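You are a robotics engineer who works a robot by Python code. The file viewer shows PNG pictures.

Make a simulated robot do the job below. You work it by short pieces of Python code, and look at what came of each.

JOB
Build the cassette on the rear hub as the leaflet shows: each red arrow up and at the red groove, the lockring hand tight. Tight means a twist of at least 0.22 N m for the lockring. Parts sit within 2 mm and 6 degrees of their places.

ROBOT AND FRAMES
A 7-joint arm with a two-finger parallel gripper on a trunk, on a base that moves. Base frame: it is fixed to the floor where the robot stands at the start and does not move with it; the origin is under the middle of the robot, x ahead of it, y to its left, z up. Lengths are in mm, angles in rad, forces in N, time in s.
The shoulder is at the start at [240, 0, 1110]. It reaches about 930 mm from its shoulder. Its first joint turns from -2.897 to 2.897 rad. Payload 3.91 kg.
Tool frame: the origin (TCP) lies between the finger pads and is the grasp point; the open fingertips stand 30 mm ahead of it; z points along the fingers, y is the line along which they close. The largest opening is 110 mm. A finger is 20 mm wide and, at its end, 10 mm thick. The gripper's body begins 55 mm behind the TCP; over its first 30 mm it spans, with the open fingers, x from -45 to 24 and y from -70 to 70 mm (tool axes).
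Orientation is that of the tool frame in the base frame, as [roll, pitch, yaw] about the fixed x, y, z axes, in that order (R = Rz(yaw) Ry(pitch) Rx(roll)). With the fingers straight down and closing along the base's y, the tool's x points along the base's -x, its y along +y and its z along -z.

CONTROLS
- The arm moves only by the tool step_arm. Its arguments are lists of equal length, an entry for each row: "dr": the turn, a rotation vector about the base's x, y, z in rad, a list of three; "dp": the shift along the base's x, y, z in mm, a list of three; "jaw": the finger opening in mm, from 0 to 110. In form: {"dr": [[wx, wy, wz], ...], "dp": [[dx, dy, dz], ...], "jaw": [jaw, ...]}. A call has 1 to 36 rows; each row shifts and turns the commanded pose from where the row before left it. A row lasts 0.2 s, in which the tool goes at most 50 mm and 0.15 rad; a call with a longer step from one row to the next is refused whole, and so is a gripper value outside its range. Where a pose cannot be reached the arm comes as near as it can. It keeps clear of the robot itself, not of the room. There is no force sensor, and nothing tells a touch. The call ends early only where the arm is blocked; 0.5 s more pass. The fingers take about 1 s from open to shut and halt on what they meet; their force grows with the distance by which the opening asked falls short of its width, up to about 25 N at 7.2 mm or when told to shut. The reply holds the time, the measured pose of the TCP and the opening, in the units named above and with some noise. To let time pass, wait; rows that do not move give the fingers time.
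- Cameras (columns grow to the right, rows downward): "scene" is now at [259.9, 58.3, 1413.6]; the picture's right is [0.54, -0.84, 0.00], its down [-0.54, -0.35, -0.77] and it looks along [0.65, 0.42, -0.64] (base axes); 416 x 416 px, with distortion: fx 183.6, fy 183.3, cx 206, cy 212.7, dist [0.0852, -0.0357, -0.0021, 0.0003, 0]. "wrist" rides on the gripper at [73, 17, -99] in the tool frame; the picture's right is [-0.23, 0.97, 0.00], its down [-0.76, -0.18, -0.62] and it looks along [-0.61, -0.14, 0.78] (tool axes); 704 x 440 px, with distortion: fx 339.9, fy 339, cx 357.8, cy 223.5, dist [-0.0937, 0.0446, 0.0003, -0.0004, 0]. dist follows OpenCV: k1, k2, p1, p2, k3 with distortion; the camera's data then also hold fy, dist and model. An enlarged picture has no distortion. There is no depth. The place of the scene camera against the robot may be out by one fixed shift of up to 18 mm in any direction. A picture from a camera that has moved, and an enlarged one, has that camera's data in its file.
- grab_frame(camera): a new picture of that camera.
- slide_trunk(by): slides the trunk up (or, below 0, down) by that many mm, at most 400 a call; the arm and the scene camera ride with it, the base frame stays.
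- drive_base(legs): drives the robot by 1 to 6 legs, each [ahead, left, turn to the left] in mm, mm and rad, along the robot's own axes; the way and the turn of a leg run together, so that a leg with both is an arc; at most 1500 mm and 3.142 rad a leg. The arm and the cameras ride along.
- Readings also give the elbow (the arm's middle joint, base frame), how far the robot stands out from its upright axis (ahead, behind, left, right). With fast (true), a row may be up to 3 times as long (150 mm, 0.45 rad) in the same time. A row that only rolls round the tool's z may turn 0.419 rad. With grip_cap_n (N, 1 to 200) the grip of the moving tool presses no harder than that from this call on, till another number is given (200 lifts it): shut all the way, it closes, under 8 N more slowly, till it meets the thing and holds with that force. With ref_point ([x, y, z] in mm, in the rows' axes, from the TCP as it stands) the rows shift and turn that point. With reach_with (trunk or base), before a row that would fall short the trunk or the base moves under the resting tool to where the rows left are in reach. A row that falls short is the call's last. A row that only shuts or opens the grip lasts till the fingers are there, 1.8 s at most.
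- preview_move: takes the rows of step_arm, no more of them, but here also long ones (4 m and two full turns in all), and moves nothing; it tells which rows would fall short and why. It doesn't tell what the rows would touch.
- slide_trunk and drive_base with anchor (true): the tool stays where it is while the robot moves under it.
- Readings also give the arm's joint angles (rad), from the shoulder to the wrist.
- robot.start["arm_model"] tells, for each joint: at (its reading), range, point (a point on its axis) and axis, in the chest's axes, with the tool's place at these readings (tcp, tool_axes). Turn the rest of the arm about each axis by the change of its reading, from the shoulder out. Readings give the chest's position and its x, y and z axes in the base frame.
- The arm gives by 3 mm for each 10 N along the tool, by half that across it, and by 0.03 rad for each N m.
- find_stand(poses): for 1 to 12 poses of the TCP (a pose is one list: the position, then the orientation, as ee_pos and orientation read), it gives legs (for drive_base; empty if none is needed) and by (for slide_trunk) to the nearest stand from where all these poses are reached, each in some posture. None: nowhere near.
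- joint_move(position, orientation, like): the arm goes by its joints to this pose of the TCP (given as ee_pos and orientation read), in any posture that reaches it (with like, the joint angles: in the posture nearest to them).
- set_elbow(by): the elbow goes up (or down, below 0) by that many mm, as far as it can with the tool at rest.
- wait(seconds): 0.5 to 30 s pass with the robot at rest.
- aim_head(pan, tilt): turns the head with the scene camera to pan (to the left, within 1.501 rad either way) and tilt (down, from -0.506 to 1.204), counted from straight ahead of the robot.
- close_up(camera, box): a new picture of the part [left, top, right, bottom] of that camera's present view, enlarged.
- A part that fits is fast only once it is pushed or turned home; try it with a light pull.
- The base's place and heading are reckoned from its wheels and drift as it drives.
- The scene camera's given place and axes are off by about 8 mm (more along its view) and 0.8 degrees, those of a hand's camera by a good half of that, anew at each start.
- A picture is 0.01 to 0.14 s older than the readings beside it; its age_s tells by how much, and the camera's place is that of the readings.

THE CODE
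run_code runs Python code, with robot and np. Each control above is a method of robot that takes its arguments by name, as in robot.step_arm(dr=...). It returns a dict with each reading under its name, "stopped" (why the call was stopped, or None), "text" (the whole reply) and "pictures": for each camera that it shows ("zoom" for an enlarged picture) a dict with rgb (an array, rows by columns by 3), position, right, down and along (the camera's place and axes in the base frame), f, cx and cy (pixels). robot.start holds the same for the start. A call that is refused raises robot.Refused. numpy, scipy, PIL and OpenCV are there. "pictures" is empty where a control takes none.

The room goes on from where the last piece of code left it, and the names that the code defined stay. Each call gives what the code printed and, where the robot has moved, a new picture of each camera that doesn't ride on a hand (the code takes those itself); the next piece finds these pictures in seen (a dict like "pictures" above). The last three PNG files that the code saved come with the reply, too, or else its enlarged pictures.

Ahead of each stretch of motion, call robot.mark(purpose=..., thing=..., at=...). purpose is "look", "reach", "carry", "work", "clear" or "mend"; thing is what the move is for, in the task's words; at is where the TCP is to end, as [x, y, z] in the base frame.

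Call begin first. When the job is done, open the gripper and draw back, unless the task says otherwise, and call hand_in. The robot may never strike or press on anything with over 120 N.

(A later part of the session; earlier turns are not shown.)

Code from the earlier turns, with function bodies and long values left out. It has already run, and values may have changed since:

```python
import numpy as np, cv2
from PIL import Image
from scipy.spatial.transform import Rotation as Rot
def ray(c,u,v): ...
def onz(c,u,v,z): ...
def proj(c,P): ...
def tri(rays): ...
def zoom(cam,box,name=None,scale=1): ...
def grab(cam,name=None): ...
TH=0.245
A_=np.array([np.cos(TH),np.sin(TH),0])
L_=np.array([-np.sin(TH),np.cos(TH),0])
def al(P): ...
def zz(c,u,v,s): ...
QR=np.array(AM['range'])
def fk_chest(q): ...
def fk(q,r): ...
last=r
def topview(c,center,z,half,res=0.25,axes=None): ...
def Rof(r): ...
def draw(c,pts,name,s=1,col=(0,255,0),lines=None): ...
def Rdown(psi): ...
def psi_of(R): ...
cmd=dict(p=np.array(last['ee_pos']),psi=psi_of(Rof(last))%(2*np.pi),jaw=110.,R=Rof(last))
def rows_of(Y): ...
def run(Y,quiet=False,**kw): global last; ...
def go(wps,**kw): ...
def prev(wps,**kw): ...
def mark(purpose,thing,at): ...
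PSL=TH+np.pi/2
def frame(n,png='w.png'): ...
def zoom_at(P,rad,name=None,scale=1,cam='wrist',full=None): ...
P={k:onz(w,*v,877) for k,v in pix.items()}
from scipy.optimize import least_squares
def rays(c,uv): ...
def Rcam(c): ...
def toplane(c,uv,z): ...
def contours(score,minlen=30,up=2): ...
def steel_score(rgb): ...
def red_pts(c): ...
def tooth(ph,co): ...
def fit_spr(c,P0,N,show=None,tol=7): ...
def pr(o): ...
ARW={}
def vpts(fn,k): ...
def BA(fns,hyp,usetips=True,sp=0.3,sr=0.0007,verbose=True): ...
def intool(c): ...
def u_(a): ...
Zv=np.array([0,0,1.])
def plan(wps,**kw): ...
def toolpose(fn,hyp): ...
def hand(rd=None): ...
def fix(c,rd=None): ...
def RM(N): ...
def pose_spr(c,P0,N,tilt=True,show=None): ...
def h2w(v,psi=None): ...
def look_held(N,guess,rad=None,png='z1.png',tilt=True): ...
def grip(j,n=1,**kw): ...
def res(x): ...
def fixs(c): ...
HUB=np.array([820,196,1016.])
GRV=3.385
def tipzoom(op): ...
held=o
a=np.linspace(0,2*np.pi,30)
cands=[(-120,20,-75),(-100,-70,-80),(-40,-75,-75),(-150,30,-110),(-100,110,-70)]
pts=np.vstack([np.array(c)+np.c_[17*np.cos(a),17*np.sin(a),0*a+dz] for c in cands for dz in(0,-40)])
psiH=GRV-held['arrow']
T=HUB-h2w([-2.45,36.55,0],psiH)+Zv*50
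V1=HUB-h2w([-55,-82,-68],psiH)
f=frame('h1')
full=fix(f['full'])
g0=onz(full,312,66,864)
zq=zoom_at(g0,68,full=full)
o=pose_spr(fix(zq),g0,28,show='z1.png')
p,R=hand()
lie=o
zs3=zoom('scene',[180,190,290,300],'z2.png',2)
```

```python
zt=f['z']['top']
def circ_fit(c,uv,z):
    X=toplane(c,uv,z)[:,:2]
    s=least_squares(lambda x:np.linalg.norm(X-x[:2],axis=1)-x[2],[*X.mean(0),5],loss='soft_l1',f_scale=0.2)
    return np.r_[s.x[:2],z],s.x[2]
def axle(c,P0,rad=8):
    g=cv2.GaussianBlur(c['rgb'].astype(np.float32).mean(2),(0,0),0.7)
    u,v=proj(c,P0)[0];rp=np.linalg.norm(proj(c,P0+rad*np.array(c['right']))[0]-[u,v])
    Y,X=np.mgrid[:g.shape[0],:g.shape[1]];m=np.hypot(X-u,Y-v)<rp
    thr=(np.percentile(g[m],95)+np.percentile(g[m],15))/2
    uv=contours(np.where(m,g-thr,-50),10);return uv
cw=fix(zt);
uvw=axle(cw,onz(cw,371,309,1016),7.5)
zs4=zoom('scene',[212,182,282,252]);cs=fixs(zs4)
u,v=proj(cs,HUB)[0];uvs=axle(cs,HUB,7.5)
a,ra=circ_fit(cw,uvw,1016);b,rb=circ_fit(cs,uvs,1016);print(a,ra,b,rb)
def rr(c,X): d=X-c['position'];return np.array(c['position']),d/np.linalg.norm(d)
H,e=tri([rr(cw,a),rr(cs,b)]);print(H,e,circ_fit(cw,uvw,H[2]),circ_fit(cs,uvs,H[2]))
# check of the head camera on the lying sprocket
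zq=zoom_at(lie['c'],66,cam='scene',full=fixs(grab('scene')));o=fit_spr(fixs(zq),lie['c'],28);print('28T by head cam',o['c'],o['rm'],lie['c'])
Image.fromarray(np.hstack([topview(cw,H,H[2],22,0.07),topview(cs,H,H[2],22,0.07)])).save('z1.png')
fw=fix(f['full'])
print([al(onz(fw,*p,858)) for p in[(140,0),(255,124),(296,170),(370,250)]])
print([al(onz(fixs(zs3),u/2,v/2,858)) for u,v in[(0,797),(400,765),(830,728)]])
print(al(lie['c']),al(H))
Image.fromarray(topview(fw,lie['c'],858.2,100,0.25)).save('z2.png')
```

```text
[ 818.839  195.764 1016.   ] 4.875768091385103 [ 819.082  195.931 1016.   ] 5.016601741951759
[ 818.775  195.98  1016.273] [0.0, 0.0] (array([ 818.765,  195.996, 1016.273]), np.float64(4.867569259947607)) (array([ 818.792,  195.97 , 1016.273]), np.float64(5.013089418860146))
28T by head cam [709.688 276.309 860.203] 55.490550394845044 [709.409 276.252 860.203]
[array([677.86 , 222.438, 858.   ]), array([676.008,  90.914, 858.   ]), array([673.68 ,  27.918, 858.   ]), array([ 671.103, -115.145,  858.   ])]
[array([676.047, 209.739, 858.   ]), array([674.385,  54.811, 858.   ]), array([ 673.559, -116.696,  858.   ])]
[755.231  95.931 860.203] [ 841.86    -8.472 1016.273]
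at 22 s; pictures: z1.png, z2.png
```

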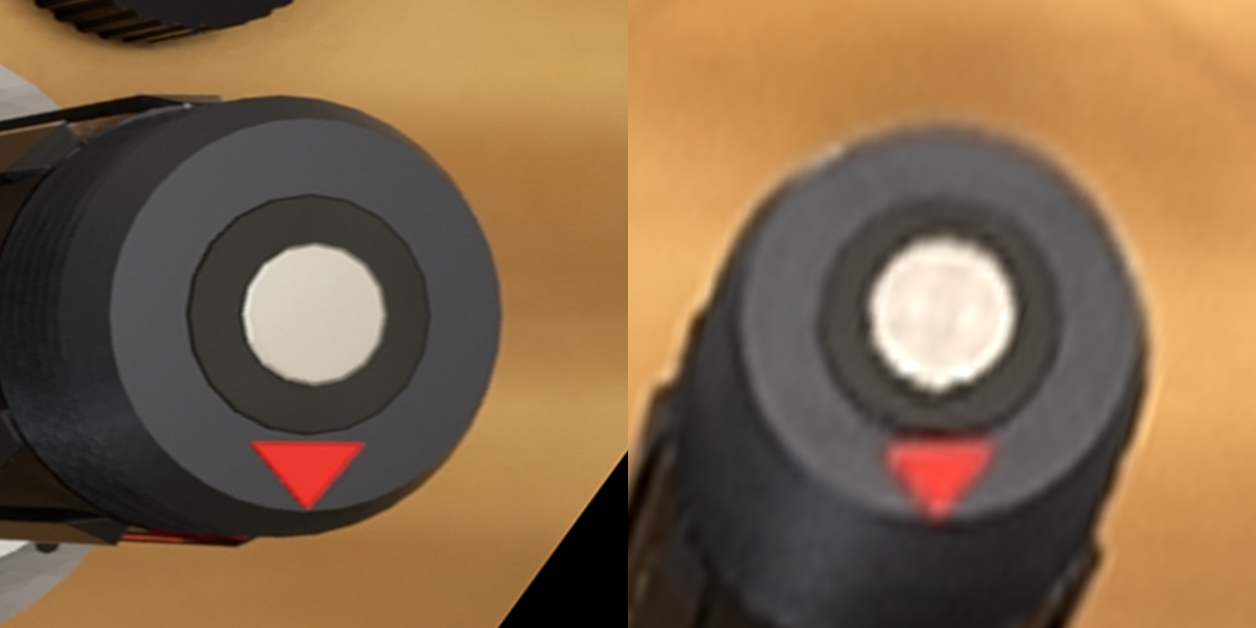

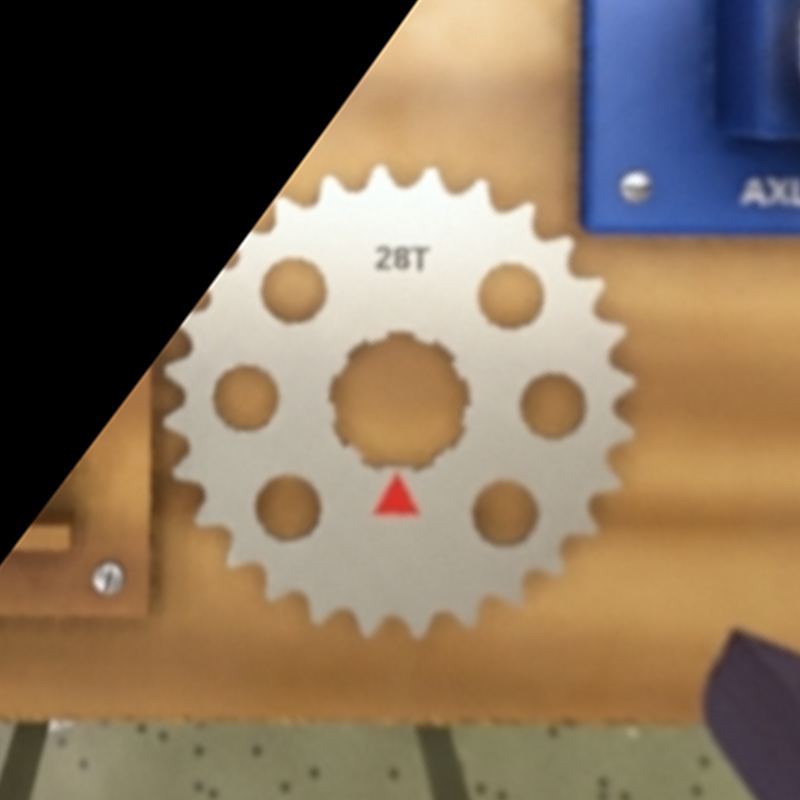

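```python
HUB=np.array([818.8,196.0,1015.6]);GRV=3.385;ZT=858.2
def Rside(az):
    z=u_(az);y=Zv;return np.array([np.cross(y,z),y,z]).T
def ik(p,R,q,rd,it=200,wq=0.0):
    q=np.array(q,float)
    for i in range(it):
        pp,RR,pts,axs=fk(q,rd)
        e=np.r_[(p-pp)/300,Rot.from_matrix(R@RR.T).as_rotvec()]
        if np.linalg.norm(e)<1e-4: return q,True
        J=np.vstack([np.cross(axs,pp-pts).T/300,axs.T])
        dq=J.T@np.linalg.solve(J@J.T+1e-3*np.eye(6),e);dq*=min(1,0.3/np.abs(dq).max())
        q=np.clip(q+dq,QR[:,0],QR[:,1])
    return q,False
def track(poses,q,rd):
    out=[]
    for p,R in poses:
        q,ok=ik(p,R,q,rd);out.append((q.copy(),ok))
    return out
def lerp_pose(p0,R0,p1,R1,n):
    rv=Rot.from_matrix(R1@R0.T).as_rotvec()
    return [(p0+(p1-p0)*t,Rot.from_rotvec(rv*t).as_matrix()@R0) for t in np.linspace(0,1,n+1)[1:]]
def rows_pr(poses,jaws,p=None,R=None):
    p=cmd['p'].copy() if p is None else p;R=cmd['R'] if R is None else R;dp=[];dr=[]
    for pn,Rn in poses:
        dp.append([float(a) for a in pn-p]);dr.append([float(a) for a in Rot.from_matrix(Rn@R.T).as_rotvec()]);p,R=pn,Rn
    return dict(dp=dp,dr=dr,jaw=[float(j) for j in jaws])
Cedge=700*A_+80*L_+Zv*(ZT+1)
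q0=np.array(last['joint angles'])
for beta in(35,45,55,70):
    az=TH+np.pi/2-np.radians(beta);Rs_=Rside(az)
    tip=683*A_*0+Cedge-u_(az)*38
    tcp=tip-30*u_(az);pre=tcp-50*u_(az)
    poses=lerp_pose(cmd['p'],cmd['R'],Cedge-35*A_+Zv*30,Rdown(PSL),6)+lerp_pose(Cedge-35*A_+Zv*30,Rdown(PSL),pre+Zv*40,Rs_,12)+[(pre,Rs_),(tcp,Rs_)]
    up=tcp+Zv*170;over=HUB-68*u_(az)+Zv*15
    poses+=lerp_pose(tcp,Rs_,up,Rs_,4)+lerp_pose(up,Rs_,over,Rs_,4)+[(over-Zv*60,Rs_)]
    tr=track(poses,q0,last)
    print(beta,[int(o) for q,o in tr])
    for i in(5,19,27,28): print('  ',tr[i][0],al(fk(tr[i][0],last)[2][3]),al(fk(tr[i][0],last)[2][5]))
    print(robot.preview_move(**rows_pr(poses,[25]*len(poses)))['text'])
```

```text
35 [1, 1, 1, 1, 1, 0, 0, 0, 0, 0, 0, 0, 0, 1, 1, 1, 1, 1, 1, 1, 1, 1, 1, 1, 1, 1, 1, 1, 1]
   [ 1.568  1.573 -1.636  2.566 -1.626  1.536 -0.517] [ 456.321 -215.54  1108.9  ] [ 676.892   70.689 1093.454]
   [ 2.735  0.712 -2.051  2.157 -0.973  1.39  -2.971] [224.566  24.284 827.188] [ 543.341 -143.563  859.245]
   [ 1.877  0.884 -1.262  1.924 -0.8    1.201 -2.65 ] [ 365.112 -138.902  890.37 ] [ 685.23  -232.036 1030.616]
   [ 1.924  0.794 -1.349  1.873 -0.856  1.254 -2.754] [ 360.31  -114.767  863.456] [ 685.24  -232.041  970.626]
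would fall short: row 6, 7, 8, 9, 10, 11, 12, 13, 14, 15, 16, 17, 18, 19, 20, 21, 22, 23, 24, 25, 26, 27 (row 6: joint 4 at its end (1 is at the shoulder); short by 28.0 mm and 0.052 rad; another posture of the arm reaches the last pose; with reach_with the robot looks for a place from which the rows are in reach)
45 [1, 1, 1, 1, 1, 0, 0, 0, 0, 0, 0, 0, 0, 0, 1, 1, 1, 0, 0, 0, 1, 1, 1, 1, 1, 1, 1, 1, 1]
   [ 1.568  1.573 -1.636  2.566 -1.626  1.536 -0.517] [ 456.321 -215.54  1108.9  ] [ 676.892   70.689 1093.454]
   [ 2.862  0.818 -2.195  2.261 -0.975  1.194 -3.002] [185.479  44.71  849.195] [ 511.676 -111.209  859.311]
   [ 2.029  0.89  -1.375  2.083 -0.881  0.996 -2.589] [ 324.349 -127.363  888.936] [ 648.786 -201.438 1030.611]
   [ 2.093  0.794 -1.485  2.031 -0.929  1.052 -2.706] [319.936 -99.267 860.035] [ 648.796 -201.443  970.621]
would fall short: row 6, 7, 8, 9, 10, 11, 12, 13, 14, 15, 16, 17, 18, 19, 20, 21, 22, 23, 24, 25, 26, 27, 28 (row 6: joint 4 at its end (1 is at the shoulder); short by 28.0 mm and 0.052 rad; another posture of the arm reaches the last pose; with reach_with the robot looks for a place from which the rows are in reach)
55 [1, 1, 1, 1, 1, 0, 0, 0, 0, 0, 0, 0, 0, 0, 0, 1, 0, 0, 0, 0, 0, 1, 0, 0, 1, 1, 1, 1, 1]
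   [ 1.568  1.573 -1.636  2.566 -1.626  1.536 -0.517] [ 456.321 -215.54  1108.9  ] [ 676.892   70.689 1093.454]
   [ 2.862  0.964 -2.329  2.364 -0.947  0.957 -3.002] [152.876  38.017 885.025] [497.617 -68.642 860.625]
   [ 2.171  1.093 -1.583  2.237 -0.788  0.641 -2.662] [ 267.724 -141.657  944.389] [ 618.208 -164.973 1030.619]
   [ 2.224  0.99  -1.706  2.182 -0.832  0.695 -2.787] [ 265.187 -116.327  908.817] [ 618.217 -164.98   970.629]
would fall short: row 6, 7, 8, 9, 10, 11, 12, 13, 14, 15, 16, 17, 18, 19, 20, 21, 22, 23, 24, 25, 26, 27, 28, 29 (row 6: joint 4 at its end (1 is at the shoulder); short by 28.0 mm and 0.052 rad; another posture of the arm reaches the last pose; with reach_with the robot looks for a place from which the rows are in reach)
70 [1, 1, 1, 1, 1, 0, 0, 0, 0, 0, 0, 0, 0, 0, 0, 0, 0, 0, 0, 0, 0, 0, 0, 0, 0, 0, 1, 1, 1]
   [ 1.568  1.573 -1.636  2.566 -1.626  1.536 -0.517] [ 456.321 -215.54  1108.9  ] [ 676.892   70.689 1093.454]
   [ 2.862  1.131 -2.542  2.512 -0.963  0.657 -3.002] [121.068  34.39  930.699] [475.241  -0.576 866.228]
   [ 2.244  1.363 -1.777  2.454 -0.575  0.114 -2.854] [ 227.479 -154.378 1029.094] [ 585.314 -101.738 1030.638]
   [ 2.286  1.221 -1.919  2.39  -0.661  0.18  -2.964] [ 225.007 -132.758  975.803] [ 585.327 -101.756  970.646]
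would fall short: row 6, 7, 8, 9, 10, 11, 12, 13, 14, 15, 16, 17, 18, 19, 20, 21, 22, 23, 24, 25, 26, 27, 28, 29 (row 6: joint 4 at its end (1 is at the shoulder); short by 28.0 mm and 0.052 rad; another posture of the arm reaches the last pose; with reach_with the robot looks for a place from which the rows are in reach)
at 22 s; pictures: scene
```

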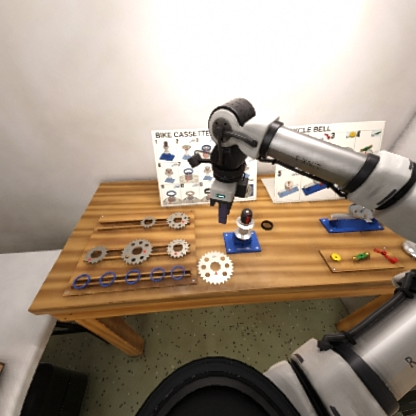

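```python
def margin(q): return np.min(np.minimum(q-QR[:,0],QR[:,1]-q))
def nullsweep(p,R,q,rd,n=40,st=0.12):
    q,ok=ik(p,R,q,rd)
    if not ok: return []
    sols=[q]
    for sg in(1,-1):
        qq=q.copy();prev_=None
        for i in range(n):
            pp,RR,pts,axs=fk(qq,rd);J=np.vstack([np.cross(axs,pp-pts).T/300,axs.T]);v=np.linalg.svd(J)[2][-1]
            v=v*sg*np.sign(v[2]) if prev_ is None else v*np.sign(v@prev_)
            prev_=v;qq,ok=ik(p,R,qq+st*v,rd,30)
            if not ok or margin(qq)<0.01: break
            sols.append(qq.copy())
    return sols
def rd_at(back,dz=0,left=0):
    rd=dict(last);rd['chest position']=np.array(last['chest position'])-back*A_+dz*Zv+left*L_;return rd
for back in(110,):
  rd=rd_at(back)
  for beta in(40,55,70,90,110,125):
    az=TH+np.pi/2-np.radians(beta);Rs_=Rside(az)
    tcp=Cedge-68*u_(az);pre=tcp-45*u_(az)
    g0=Cedge-35*A_+Zv*30
    qs,_=ik(cmd['p']-back*A_,cmd['R'],q0,rd)
    poses=lerp_pose(cmd['p']-back*A_,cmd['R'],g0,Rdown(PSL),6)+lerp_pose(g0,Rdown(PSL),pre+Zv*40,Rs_,12)+[(pre,Rs_),(tcp,Rs_)]
    over=HUB-68*u_(az)+Zv*15;up=tcp+Zv*170
    poses+=lerp_pose(tcp,Rs_,up,Rs_,4)+lerp_pose(up,Rs_,over,Rs_,4)+[(over-Zv*60,Rs_)]
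    tr=track(poses,qs,rd)
    print('beta',beta,''.join(str(int(o)) for q,o in tr))
    for i in(18,19,28):
        S=nullsweep(*poses[i],tr[i][0],rd)
        if S: b=max(S,key=margin);print('  ',i,b,'m %.2f'%margin(b),al(fk(b,rd)[2][3]).round())
    ps=[(p+back*A_,R) for p,R in poses]
    print('  ',robot.preview_move(**rows_pr(ps,[25]*len(ps)))['text'][:230])
```

```text
beta 40 11111111111111111111111111111
   18 [ 2.638  0.338 -1.83   2.029 -1.237  1.532 -2.793] m 0.21 [226.  59. 768.]
   19 [ 2.627  0.324 -1.927  2.061 -1.298  1.434 -2.782] m 0.22 [233.  63. 765.]
   28 [ 1.018  0.471 -0.283  1.694 -1.435  1.546 -2.569] m 0.43 [417. -14. 805.]
   would fall short: row 13, 14, 15, 16, 17, 18, 19, 20, 21, 22, 23, 24, 25, 26 (row 13: the arm would meet the robot's body; short by 5.0 mm and 0.105 rad; another posture of the arm reaches the last pose; with reach_with the robot 
beta 55 11111111110001111111111111111
   18 [ 2.809  0.706 -2.184  2.243 -1.124  0.984 -2.922] m 0.05 [110.  43. 823.]
   19 [ 2.706  0.66  -2.204  2.246 -1.219  0.88  -2.865] m 0.14 [134.  29. 813.]
   28 [ 1.355  0.348 -0.66   1.954 -1.562  1.246 -2.454] m 0.55 [360.   4. 781.]
   would fall short: row 11, 12, 13, 14, 15, 16, 17, 18, 19, 20, 21, 22, 23, 24, 25 (row 11: joint 4 at its end (1 is at the shoulder); short by 4.0 mm and 0.07 rad; another posture of the arm reaches the last pose; with reach_with t
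beta 70 11111111100000000111100001111
   18 [ 2.417  1.293 -2.443  2.422 -2.682 -0.29  -1.34 ] m 0.12 [  70. -101.  985.]
   19 [ 2.339  1.16  -2.388  2.399 -2.583 -0.16  -1.443] m 0.17 [ 104. -106.  943.]
   28 [ 1.89   1.26  -1.821  2.172 -2.403 -0.024 -1.135] m 0.39 [ 235. -191.  992.]
   would fall short: row 10, 11, 12, 13, 14, 15, 16, 17, 18, 19, 20, 21, 22, 23, 24, 25, 26 (row 10: joint 4 at its end (1 is at the shoulder); short by 5.0 mm and 0.087 rad; another posture of the arm reaches the last pose; with rea
beta 90 11111111000000000000000000111
   28 [ 2.121  0.43  -1.771  2.374 -2.644  0.64  -1.542] m 0.19 [262.   3. 780.]
   would fall short: row 10, 11, 12, 13, 14, 15, 16, 17, 18, 19, 20, 21, 22, 23, 24, 25, 26, 27, 28, 29 (row 10: joint 4 at its end (1 is at the shoulder); short by 9.0 mm and 0.14 rad; another posture of the arm reaches the last pos
beta 110 11111111000000000000000000000
   would fall short: row 10, 11, 12, 13, 14, 15, 16, 17, 18, 19, 20, 21, 22, 23, 24, 25, 26, 27, 28, 29 (row 10: joint 4 at its end (1 is at the shoulder); short by 9.0 mm and 0.14 rad; another posture of the arm reaches the last pos
beta 125 11111111100000000000000000111
   28 [ 0.652  2.149 -2.497  2.35  -2.819  1.84   1.103] m 0.02 [ 573.  -28. 1283.]
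   would fall short: row 10, 11, 12, 13, 14, 15, 16, 17, 18, 19, 20, 21, 22, 23, 24, 25, 26, 27, 28, 29 (row 10: joint 4 at its end (1 is at the shoulder); short by 8.0 mm and 0.14 rad; another posture of the arm reaches the last pos
at 22 s; pictures: scene
```

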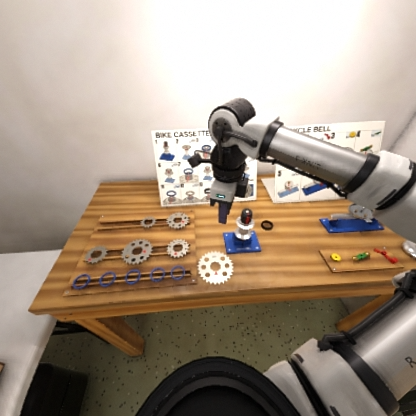

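```python
def Rz(a): return Rot.from_rotvec([0,0,a]).as_matrix()
BASE=np.array([*last['robot x, y, heading'][:2],0])
def emul(poses,back,left,turn,dz):
    Bn=BASE-back*A_+left*L_+dz*Zv
    return [(BASE+Rz(-turn)@(p-Bn),Rz(-turn)@R) for p,R in poses]
def seq(beta):
    az=TH+np.pi/2-np.radians(beta);Rs_=Rside(az)
    tcp=Cedge-68*u_(az);pre=tcp-45*u_(az);over=HUB-68*u_(az)+Zv*15;up=tcp+Zv*170
    g0=Cedge-35*A_+Zv*30;g1=g0+55*A_
    return [(g1,Rdown(PSL)),(g0,Rdown(PSL))]+lerp_pose(g0+Zv*20,Rdown(PSL),pre+Zv*20,Rs_,6)+[(pre,Rs_),(tcp,Rs_),(up,Rs_),(over,Rs_),(over-Zv*60,Rs_)]
for back,left,turn,dz in[(175,0,0,0),(175,-100,0,0),(175,0,-0.5,0),(175,0,-0.9,0),(120,0,-0.9,0),(175,0,0,-150),(250,0,0,0),(330,0,0,0)]:
    for beta in(40,60,90):
        ps=emul(seq(beta),back,left,turn,dz)
        t=robot.preview_move(**rows_pr(ps,[25]*len(ps)))['text']
        print(back,left,turn,dz,'beta',beta,t[:130])
```

```text
175 0 0 0 beta 40 would fall short: row 7, 8, 9, 10 (row 7: the arm would meet the robot's body; short by 7.0 mm and 0.14 rad; another posture of th
175 0 0 0 beta 60 would fall short: row 7, 8, 9 (row 7: the arm would meet the robot's body; short by 4.0 mm and 0.07 rad; another posture of the ar
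175 0 0 0 beta 90 would fall short: row 5, 6, 7, 8, 9, 10, 11, 12 (row 5: joint 4 at its end (1 is at the shoulder); short by 6.0 mm and 0.105 rad; 
175 -100 0 0 beta 40 every row is in reach
175 -100 0 0 beta 60 would fall short: row 6, 7, 8, 9, 10, 11 (row 6: joint 4 at its end (1 is at the shoulder); short by 16.0 mm and 0.297 rad; anothe
175 -100 0 0 beta 90 would fall short: row 5, 6, 7, 8, 9, 10, 11, 12, 13 (row 5: joint 4 at its end (1 is at the shoulder); short by 8.0 mm and 0.122 r
175 0 -0.5 0 beta 40 every row is in reach
175 0 -0.5 0 beta 60 every row is in reach
175 0 -0.5 0 beta 90 would fall short: row 6, 7, 8, 9, 10, 11, 12, 13 (row 6: joint 4 at its end (1 is at the shoulder); short by 11.0 mm and 0.192 rad
175 0 -0.9 0 beta 40 every row is in reach
175 0 -0.9 0 beta 60 every row is in reach
175 0 -0.9 0 beta 90 would fall short: row 7, 8, 9, 10, 11, 12, 13 (row 7: joint 3, 5 at its end (1 is at the shoulder); short by 3.0 mm and 0.052 rad;
120 0 -0.9 0 beta 40 every row is in reach
120 0 -0.9 0 beta 60 would fall short: row 11 (row 11: joint 4 at its end (1 is at the shoulder); short by 11.0 mm and 0.0 rad; another posture of the 
120 0 -0.9 0 beta 90 would fall short: row 8, 9, 10, 11, 12, 13 (row 8: joint 3, 5 at its end (1 is at the shoulder); short by 14.0 mm and 0.279 rad; a
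175 0 0 -150 beta 40 every row is in reach
175 0 0 -150 beta 60 every row is in reach
175 0 0 -150 beta 90 would fall short: row 5, 6, 7, 8, 9, 10, 11, 12 (row 5: joint 4 at its end (1 is at the shoulder); short by 4.0 mm and 0.052 rad; 
250 0 0 0 beta 40 every row is in reach
250 0 0 0 beta 60 every row is in reach
250 0 0 0 beta 90 would fall short: row 7, 8, 9, 10, 11 (row 7: joint 5 at its end (1 is at the shoulder); short by 16.0 mm and 0.279 rad; another p
330 0 0 0 beta 40 every row is in reach
330 0 0 0 beta 60 every row is in reach
330 0 0 0 beta 90 would fall short: row 7, 8, 9, 10, 11, 12 (row 7: joint 5 at its end (1 is at the shoulder); short by 14.0 mm and 0.244 rad; anoth
at 22 s; pictures: scene
```

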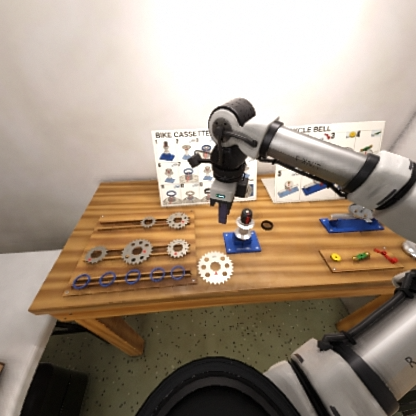

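```python
for back,left,turn,dz in[(110,0,0,-150),(110,0,0,-220),(130,0,0,-150),(130,0,0,-200),(130,0,-0.25,-150),(110,0,-0.25,-150)]:
    for beta in(35,45,55):
        S=seq(beta);ps=emul(S[:-3],back,left,turn,dz)+emul(S[-3:],back,left,turn,0)
        t=robot.preview_move(**rows_pr(ps,[25]*len(ps)))['text']
        rd=rd_at(back,dz);rd0=dict(last)
        tr=track(lerp_pose(cmd['p'],cmd['R'],*ps[0],5)+ps,q0,last)
        print(back,left,turn,dz,'beta',beta,t[:100],'| q',tr[-4][0].round(2),tr[-1][0].round(2))
```

```text
110 0 0 -150 beta 35 every row is in reach | q [ 1.96  0.49 -1.25  2.21 -1.14  1.34 -2.42] [ 1.48  0.76 -1.03  1.6  -1.01  1.27 -2.74]
110 0 0 -150 beta 45 every row is in reach | q [ 2.19  0.43 -1.43  2.35 -1.3   1.24 -2.34] [ 1.61  0.67 -1.1   1.79 -1.16  1.11 -2.63]
110 0 0 -150 beta 55 would fall short: row 5, 6, 7, 8, 9, 10, 11, 12 (row 5: joint 4 at its end (1 is at the shoulder); s | q [ 2.47  0.42 -1.7   2.49 -1.46  1.12 -2.26] [ 1.72  0.56 -1.17  1.95 -1.37  0.98 -2.49]
110 0 0 -220 beta 35 every row is in reach | q [ 1.67  0.53 -0.89  2.25 -1.15  1.36 -2.2 ] [ 1.41  0.69 -0.89  1.6  -1.1   1.35 -2.7 ]
110 0 0 -220 beta 45 every row is in reach | q [ 1.81  0.46 -0.98  2.4  -1.32  1.28 -2.1 ] [ 1.55  0.6  -0.99  1.79 -1.23  1.18 -2.6 ]
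110 0 0 -220 beta 55 would fall short: row 6, 7, 8, 9 (row 6: joint 4 at its end (1 is at the shoulder); short by 4.0 mm  | q [ 1.96  0.39 -1.1   2.54 -1.51  1.22 -1.98] [ 1.69  0.53 -1.12  1.95 -1.4   1.02 -2.48]
130 0 0 -150 beta 35 every row is in reach | q [ 1.89  0.54 -1.24  2.17 -1.14  1.28 -2.44] [ 1.42  0.79 -1.02  1.54 -0.99  1.26 -2.76]
130 0 0 -150 beta 45 every row is in reach | q [ 2.1   0.49 -1.41  2.31 -1.29  1.16 -2.35] [ 1.55  0.7  -1.09  1.73 -1.14  1.08 -2.65]
130 0 0 -150 beta 55 would fall short: row 6, 7, 8 (row 6: joint 4 at its end (1 is at the shoulder); short by 11.0 mm an | q [ 2.33  0.51 -1.64  2.46 -1.46  1.   -2.25] [ 1.67  0.62 -1.18  1.9  -1.34  0.92 -2.5 ]
130 0 0 -200 beta 35 every row is in reach | q [ 1.71  0.56 -1.    2.2  -1.16  1.3  -2.28] [ 1.38  0.74 -0.93  1.54 -1.06  1.3  -2.74]
130 0 0 -200 beta 45 every row is in reach | q [ 1.87  0.49 -1.12  2.35 -1.32  1.2  -2.18] [ 1.51  0.66 -1.02  1.73 -1.19  1.13 -2.63]
130 0 0 -200 beta 55 every row is in reach | q [ 2.05  0.44 -1.29  2.49 -1.52  1.11 -2.06] [ 1.63  0.57 -1.11  1.9  -1.38  0.97 -2.49]
130 0 -0.25 -150 beta 35 every row is in reach | q [ 1.69  0.57 -1.42  2.28 -1.22  1.11 -2.39] [ 1.18  0.75 -1.1   1.68 -1.05  1.13 -2.71]
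130 0 -0.25 -150 beta 45 would fall short: row 6, 7 (row 6: joint 4 at its end (1 is at the shoulder); short by 11.0 mm and 0 | q [ 1.88  0.62 -1.63  2.43 -1.37  0.91 -2.3 ] [ 1.32  0.68 -1.21  1.86 -1.21  0.95 -2.58]
130 0 -0.25 -150 beta 55 would fall short: row 5, 6, 7, 8, 9, 10, 11, 12 (row 5: joint 4 at its end (1 is at the shoulder); s | q [ 1.97  0.81 -1.82  2.56 -1.6   0.59 -2.1 ] [ 1.47  0.71 -1.41  2.02 -1.37  0.69 -2.42]
110 0 -0.25 -150 beta 35 every row is in reach | q [ 1.78  0.53 -1.46  2.33 -1.22  1.17 -2.38] [ 1.24  0.71 -1.12  1.74 -1.07  1.15 -2.68]
110 0 -0.25 -150 beta 45 would fall short: row 5, 6, 7, 8, 9, 10, 11 (row 5: joint 4 at its end (1 is at the shoulder); short | q [ 2.    0.56 -1.67  2.47 -1.38  1.   -2.3 ] [ 1.37  0.63 -1.2   1.91 -1.25  1.   -2.55]
110 0 -0.25 -150 beta 55 would fall short: row 5, 6, 7, 8, 9, 10, 11, 12 (row 5: joint 4 at its end (1 is at the shoulder); s | q [ 2.12  0.7  -1.87  2.57 -1.58  0.73 -2.16] [ 1.52  0.6  -1.37  2.07 -1.45  0.81 -2.39]
at 22 s; pictures: scene
```

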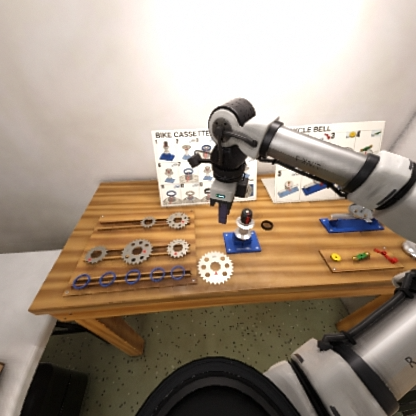

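```python
cw=fix(f['z']['top'],f['read'])
def axis_circle(c,uv,cen):
    def res(x): return np.linalg.norm(toplane(c,uv,x[0])[:,:2]-cen[:2],axis=1)-x[1]
    s=least_squares(res,[980,20]);return s.x,np.abs(s.fun).max()
h=lambda l:(np.array(l,float)+.5)/2-.5
print('flange holes',axis_circle(cw,h([(303,146),(237,250),(218,357),(248,451),(317,518),(407,58),(771,47),(837,128),(853,232)]),HUB))
print('shoulder top',axis_circle(cw,h([(301,400),(320,462),(360,510),(640,96),(720,118),(790,175),(826,245)]),HUB))
print('shoulder foot',axis_circle(cw,h([(280,370),(300,290),(380,170),(500,87),(600,63),(700,80)]),HUB))
print('top face',axis_circle(cw,h([(533,650),(570,550),(680,470),(800,442),(900,470),(950,560),(600,745)]),HUB))
print('thread foot',axis_circle(cw,h([(466,590),(490,510),(560,430),(660,372),(770,350),(860,370)]),HUB))
print('flange rim',axis_circle(cw,h([(172,340),(185,450),(260,540),(380,580),(898,200),(880,90),(870,330)]),HUB))
top=h([(1001,375),(1010,290),(1080,205),(1170,150),(1260,128),(1340,150),(1381,225),(1350,325),(1250,410),(1130,450),(1040,430)])
inn=h([(1043,330),(1090,245),(1170,190),(1250,171),(1310,195),(1330,245),(1290,325),(1200,390),(1120,412),(1060,385)])
for z in(866,868,870): print(z,circ_fit(cw,top,z),circ_fit(cw,inn,z))
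zl_=zoom('scene',[240,198,300,258],'z2.png',2);cs=fixs(zl_)
a=np.linspace(0,2*np.pi,40);ring=lambda c,r:np.array(c)+r*np.c_[np.cos(a),np.sin(a),0*a]
c1,r1=circ_fit(cw,inn,868)
draw(cs,np.vstack([ring(c1,r1),ring(c1,22.5),ring(c1-Zv*10,22.5)]),'z2.png',2)
```

```text
flange holes (array([969.659,  25.039]), np.float64(0.12606552971217866))
shoulder top (array([976.668,  20.224]), np.float64(0.3162415798919014))
shoulder foot (array([973.633,  21.168]), np.float64(0.6415553384749657))
top face (array([1015.214,   13.566]), np.float64(0.39217831975147455))
thread foot (array([957.677,  29.926]), np.float64(8.430586125458355))
flange rim (array([968.916,  29.055]), np.float64(0.5487564668479159))
866 (array([914.759,  97.775, 866.   ]), np.float64(21.759029708246693)) (array([914.475,  98.062, 866.   ]), np.float64(16.20613243937664))
868 (array([913.864,  99.283, 868.   ]), np.float64(21.619420629410783)) (array([913.581,  99.569, 868.   ]), np.float64(16.10145595451695))
870 (array([912.968, 100.791, 870.   ]), np.float64(21.479813341012342)) (array([912.687, 101.075, 870.   ]), np.float64(15.996780521691848))
at 22 s; pictures: z2.png
```

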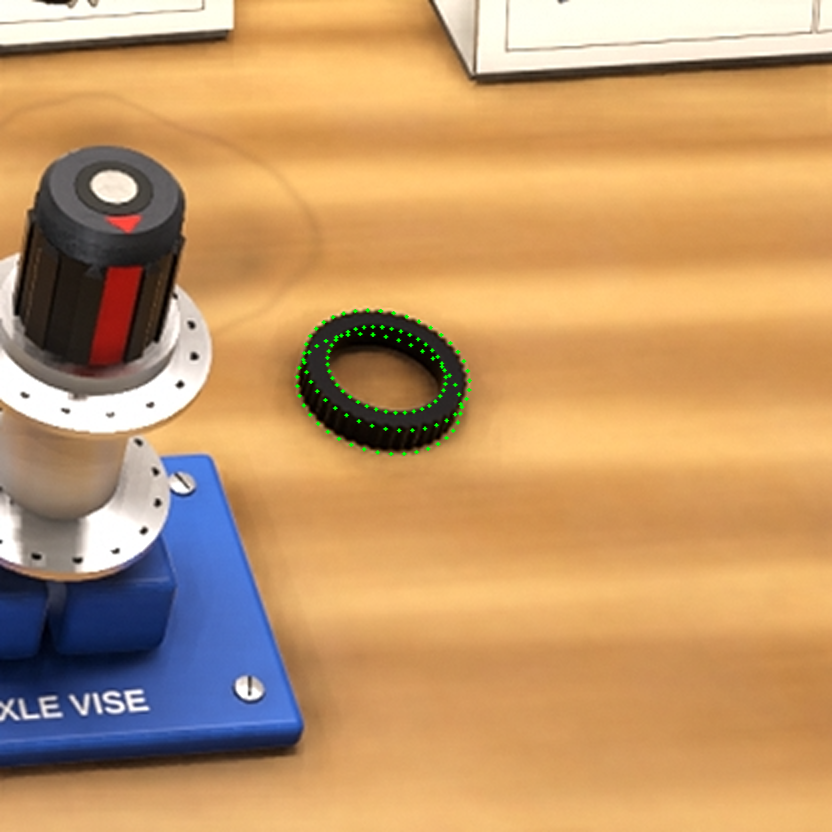

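```python
LOCK=np.array([913.7,99.4,868.]);ZSEAT=976.7
P['s28']=lie['c'].copy();ARW['s28']=lie['arrow']
mark('mend','fallen 28T sprocket',P['s28']-37*A_+Zv*28)
def resync(r,before):
    "carry the commanded pose along with a base or trunk move"
    global last
    b0=np.array(before['robot x, y, heading']);b1=np.array(r['robot x, y, heading'])
    dth=b1[2]-b0[2];dz=r['trunk travel left (down, up)'][0]-before['trunk travel left (down, up)'][0]
    cmd['p']=np.r_[b1[:2],0]+Rz(dth)@(cmd['p']-np.r_[b0[:2],0])-Zv*dz;cmd['psi']+=dth;cmd['R']=Rz(dth)@cmd['R'];last=r
    print(r['t'],r['stopped'],r['ee_pos'],'cmd',cmd['p'],'fk',hand()[0],r['robot x, y, heading'],r['joint angles'],r['trunk travel left (down, up)'])
b=last;resync(robot.drive_base(legs=[[-112.,0.,0.]]),b)
b=last;resync(robot.slide_trunk(by=-150.),b)
f=frame('m1')
o=pose_spr(fix(zoom_at(P['s28'],66,full=fix(f['full']))),P['s28'],28,show='z1.png');print(o,P['s28'])
```

```text
23.1 None [638.8, 234.7, 1084.5] cmd [ 640.75   236.262 1085.   ] fk [ 638.822  233.566 1083.635] [29.4, 151.5, 0.258] [1.316, 1.843, -1.215, 2.103, -1.154, 1.723, -0.29] [-626.0, 57.0]
25.6 None [638.1, 233.6, 934.1] cmd [640.25  236.162 935.   ] fk [639.06  233.795 934.056] [28.9, 151.4, 0.258] [1.316, 1.841, -1.216, 2.105, -1.157, 1.723, -0.29] [-476.0, 207.0]
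{'c': array([709.802, 275.929, 860.168]), 'ph': np.float64(0.10744181189562962), 'n': array([-0.001,  0.003,  1.   ]), 'rms': np.float64(0.05219065581651533), 'npts': 1153, 'inl': 1.0, 'arrow': np.float64(3.3612342031136295), 'arr_raw': np.float64(3.354203845405227)} [709.409 276.252 860.203]
at 26 s; pictures: scene, w.png, z1.png
```

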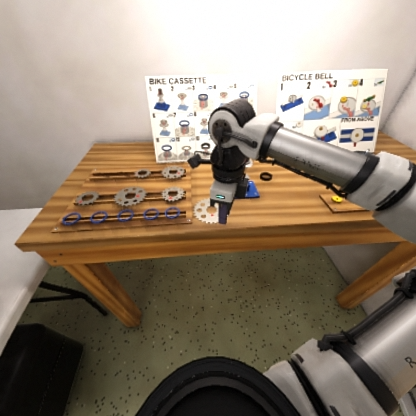

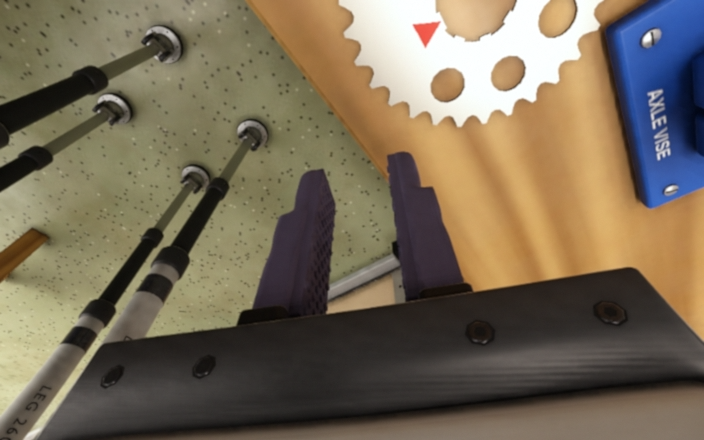

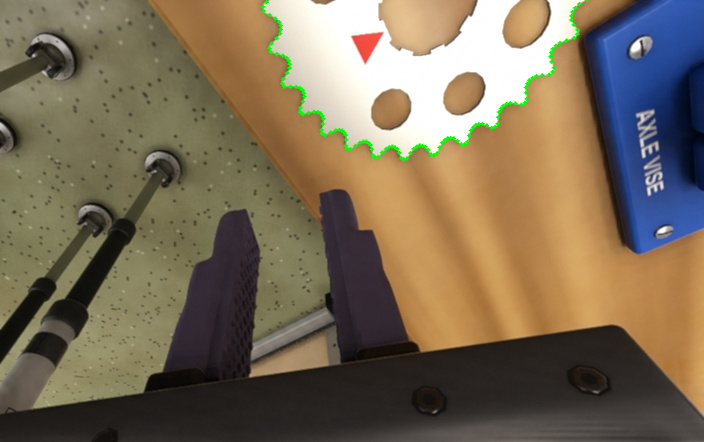

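```python
P['s28']=o['c'].copy()
bias=cmd['p']-hand()[0]
g=P['s28']-37*A_+Zv*30+bias
mark('mend','fallen 28T sprocket',g-Zv*1.6)
r=go([(g+Zv*7,PSL,62)],v=30,acc=10,vend=8)
o=look_held(28,[0,-37,-37]);print(hand()[0],cmd['p'])
```

```text
rows 6 t 27.5 stopped None pos [673.0, 267.5, 897.1] err [-2.1 -1.8 -1. ] [-0.001 -0.002 -0.002] open 65.2 q [1.169, 1.766, -1.309, 2.033, -1.281, 1.712, -0.649] chest z 962.2
{'c': array([ -0.451, -37.403, -36.592]), 'ph': np.float64(0.0867), 'n': array([-0.002, -0.003,  1.   ]), 'rms': np.float64(0.0676), 'npts': np.int64(2776), 'inl': np.float64(0.951), 'arrow': np.float64(1.5453), 'arr_raw': np.float64(1.5426)}
[673.441 267.816 896.754] [675.096 269.321 898.112]
at 28 s; pictures: scene, z1.png
```

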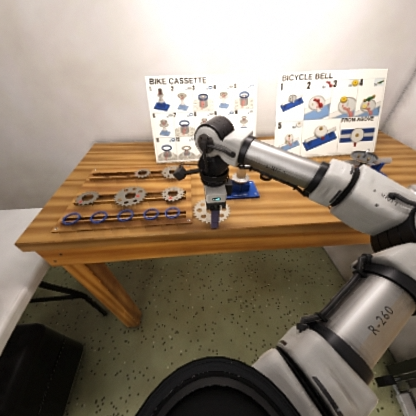

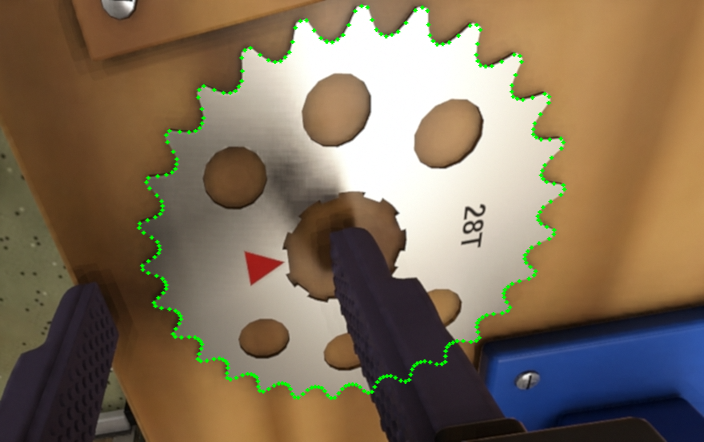

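```python
mark('mend','fallen 28T sprocket',cmd['p']-Zv*8.2-61*A_-6*L_)
r=go([(cmd['p']+h2w([-0.45,0,-8.2]),cmd['psi'],62)],v=5,acc=4)
o=look_held(28,[0,-37,-28.4])
if -29.2<o['c'][2]<-27.6:
    r=go([(cmd['p']-61*A_-6*L_,cmd['psi'],62)],v=9,acc=4.5)
    o=look_held(28,[0,-45,-28.4])
    p,R=hand();c=p+h2w(o['c']);print(al(c),o['arrow']+psi_of(R))
```

```text
rows 3 t 28.3 stopped None pos [674.0, 266.8, 888.5] err [-1.2 -2.1 -1.4] [-0.001 -0.002 -0.002] open 62.3 q [1.171, 1.758, -1.323, 2.039, -1.293, 1.703, -0.648] chest z 962.2
{'c': array([ -0.304, -37.205, -29.875]), 'ph': np.float64(0.0869), 'n': array([-0.003, -0.003,  1.   ]), 'rms': np.float64(0.0661), 'npts': np.int64(2589), 'inl': np.float64(0.9718), 'arrow': np.float64(1.5455), 'arr_raw': np.float64(1.5459)}
at 28 s; pictures: scene, z1.png
```

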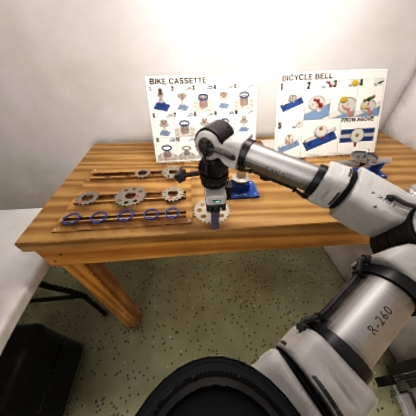

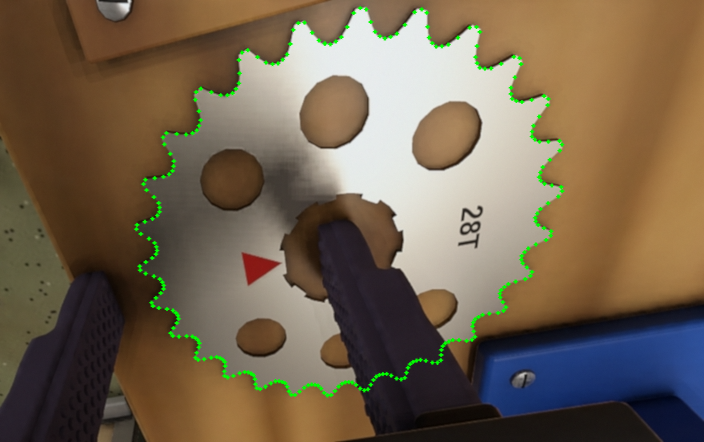

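```python
print(hand()[0],cmd['p'],last['ee_pos'],grab('wrist')['position'])
full=intool(grab('wrist'))
z=zoom_at([0,-37,-30],20,full=full)
im=dict(intool(z),rgb=(255*(z['rgb']/255.)**0.55).astype(np.uint8))
draw(im,np.array([[x,-31.4,-30] for x in(-9.6,9.6)]),'z1.png',2)
z=zoom_at([0,30,-30],20,full=full)
im=dict(intool(z),rgb=(255*(z['rgb']/255.)**0.55).astype(np.uint8))
draw(im,np.array([[x,31.4,-30] for x in(-9.6,9.6)]),'z2.png',2)
zoom('scene',[180,180,250,250],'z3.png',2)
```

```text
[673.808 267.189 889.603] [675.205 268.885 889.912] [674.0, 266.8, 888.5] [672.3 343.9 989.7]
at 28 s; pictures: z1.png, z2.png, z3.png
```

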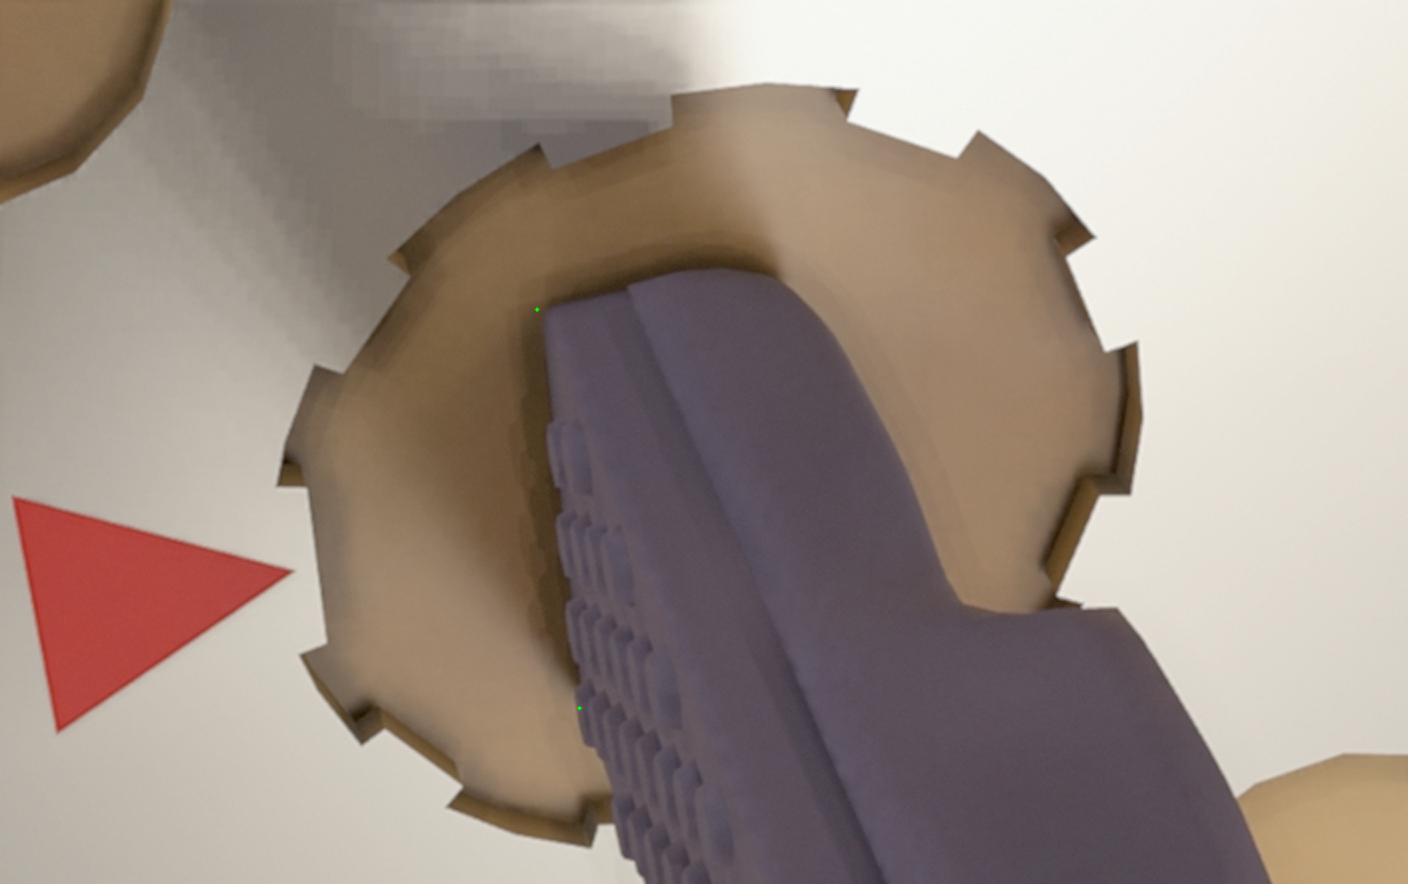

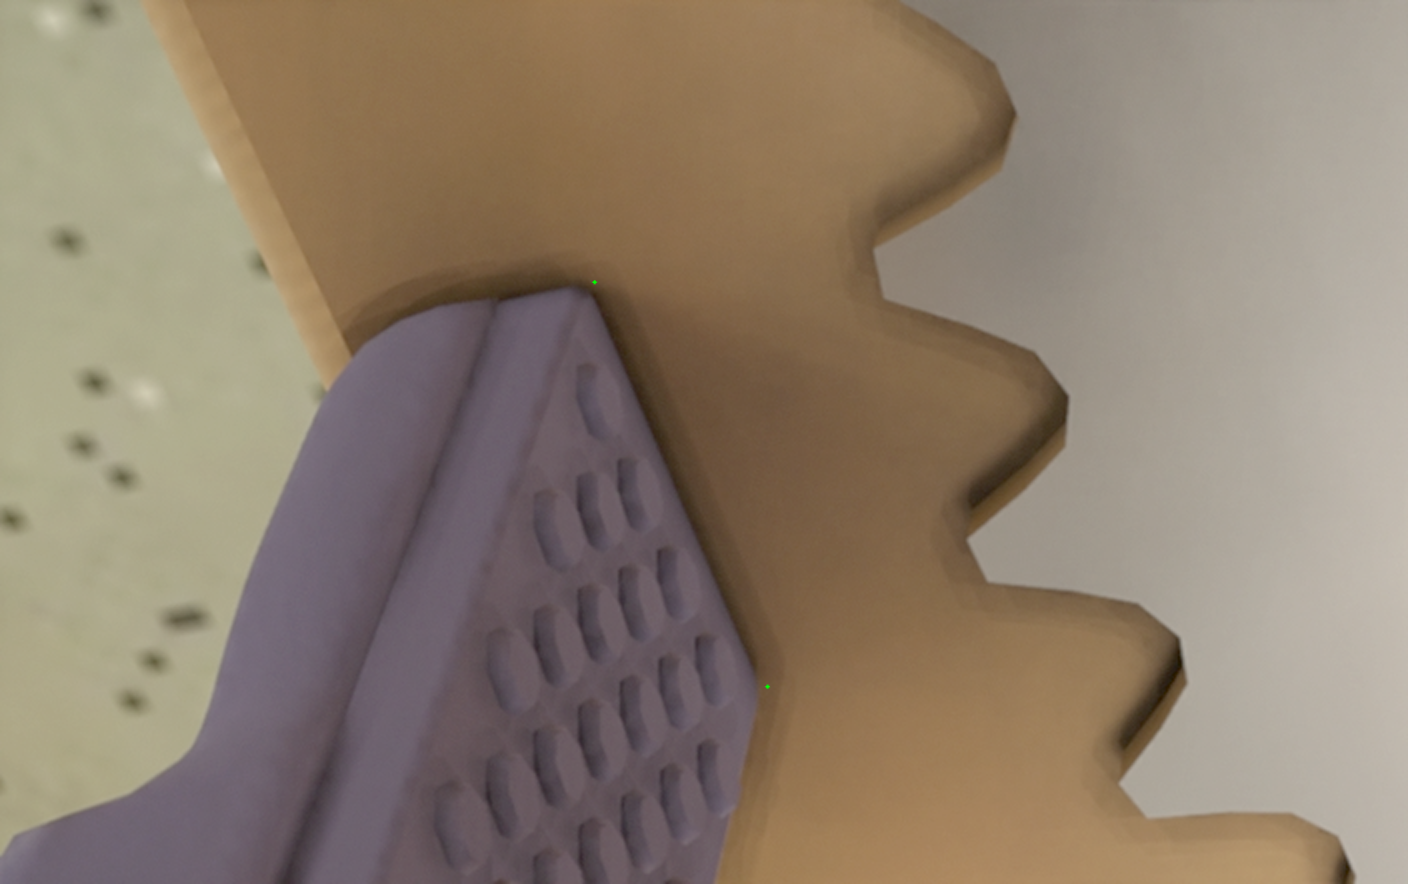

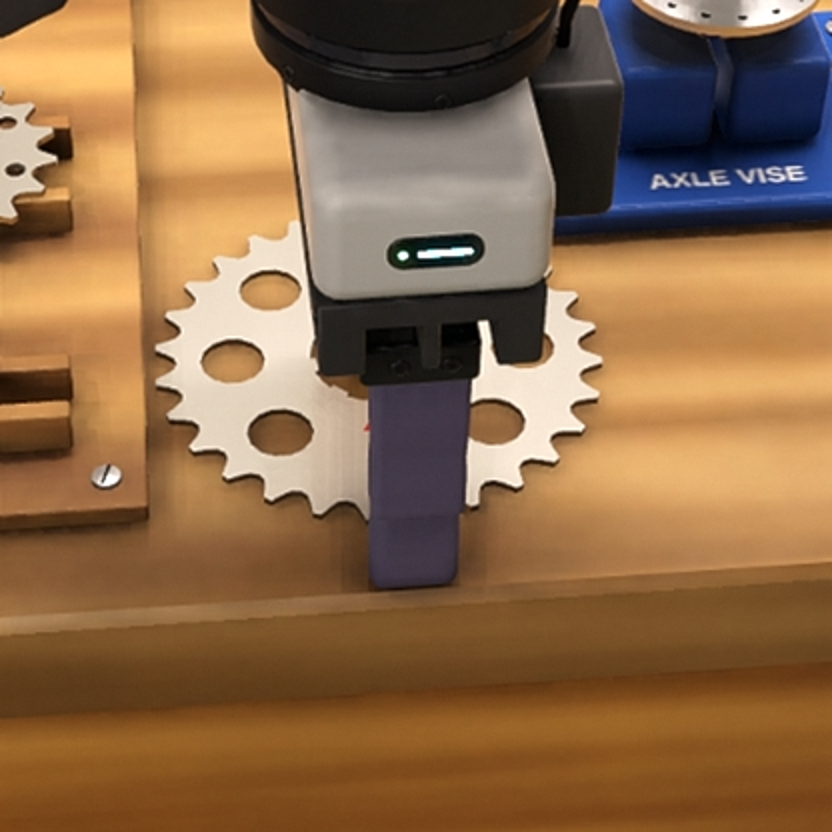

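```python
r=go([(cmd['p']-6*A_-1.4*Zv,cmd['psi'],62)],v=5,acc=4)
o=look_held(28,[0,-43,-28.6]);print(hand()[0],cmd['p'])
```

```text
rows 2 t 29.0 stopped None pos [669.7, 266.3, 889.2] err [ 0.3 -1.1  0.7] [ 0.002 -0.003 -0.001] open 60.9 q [1.182, 1.756, -1.318, 2.053, -1.292, 1.702, -0.642] chest z 962.3
{'c': array([  0.139, -40.983, -30.091]), 'ph': np.float64(0.0888), 'n': array([-0.   , -0.005,  1.   ]), 'rms': np.float64(0.0759), 'npts': np.int64(2817), 'inl': np.float64(0.9325), 'arrow': np.float64(1.5474), 'arr_raw': np.float64(1.5488)}
[670.38  265.385 889.741] [669.385 267.429 888.512]
at 29 s; pictures: scene, z1.png
```

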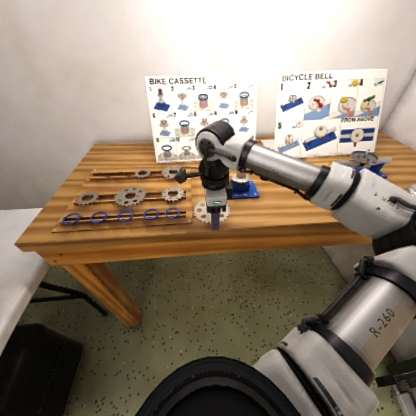

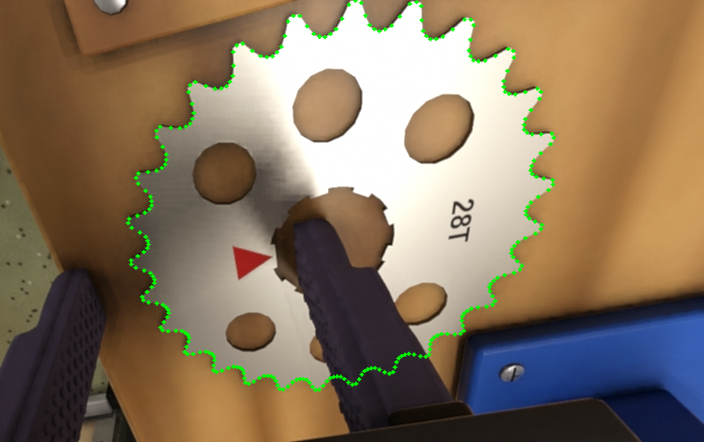

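```python
p0=cmd['p'].copy()
r=go([(p0+2.6*Zv-1*A_,cmd['psi'],62),(p0+2.6*Zv-55*A_-6*L_,cmd['psi'],62)],v=9,acc=3)
o=look_held(28,[0,-45,-30])
p,R=hand();c=p+h2w(o['c']);print(al(c),o['arrow']+psi_of(R))
```

```text
rows 9 t 31.1 stopped None pos [616.5, 246.3, 889.6] err [-1.  -2.  -1.5] [-0.    -0.003  0.001] open 62.6 q [1.306, 1.747, -1.258, 2.227, -1.243, 1.705, -0.586] chest z 962.2
{'c': array([  0.343, -47.496, -29.966]), 'ph': np.float64(-0.1086), 'n': array([-0.002, -0.004,  1.   ]), 'rms': np.float64(0.0659), 'npts': np.int64(2661), 'inl': np.float64(0.97), 'arrow': np.float64(1.5744), 'arr_raw': np.float64(1.5891)}
[705.464  89.279 860.337] 3.3914088237733404
at 31 s; pictures: scene, z1.png
```

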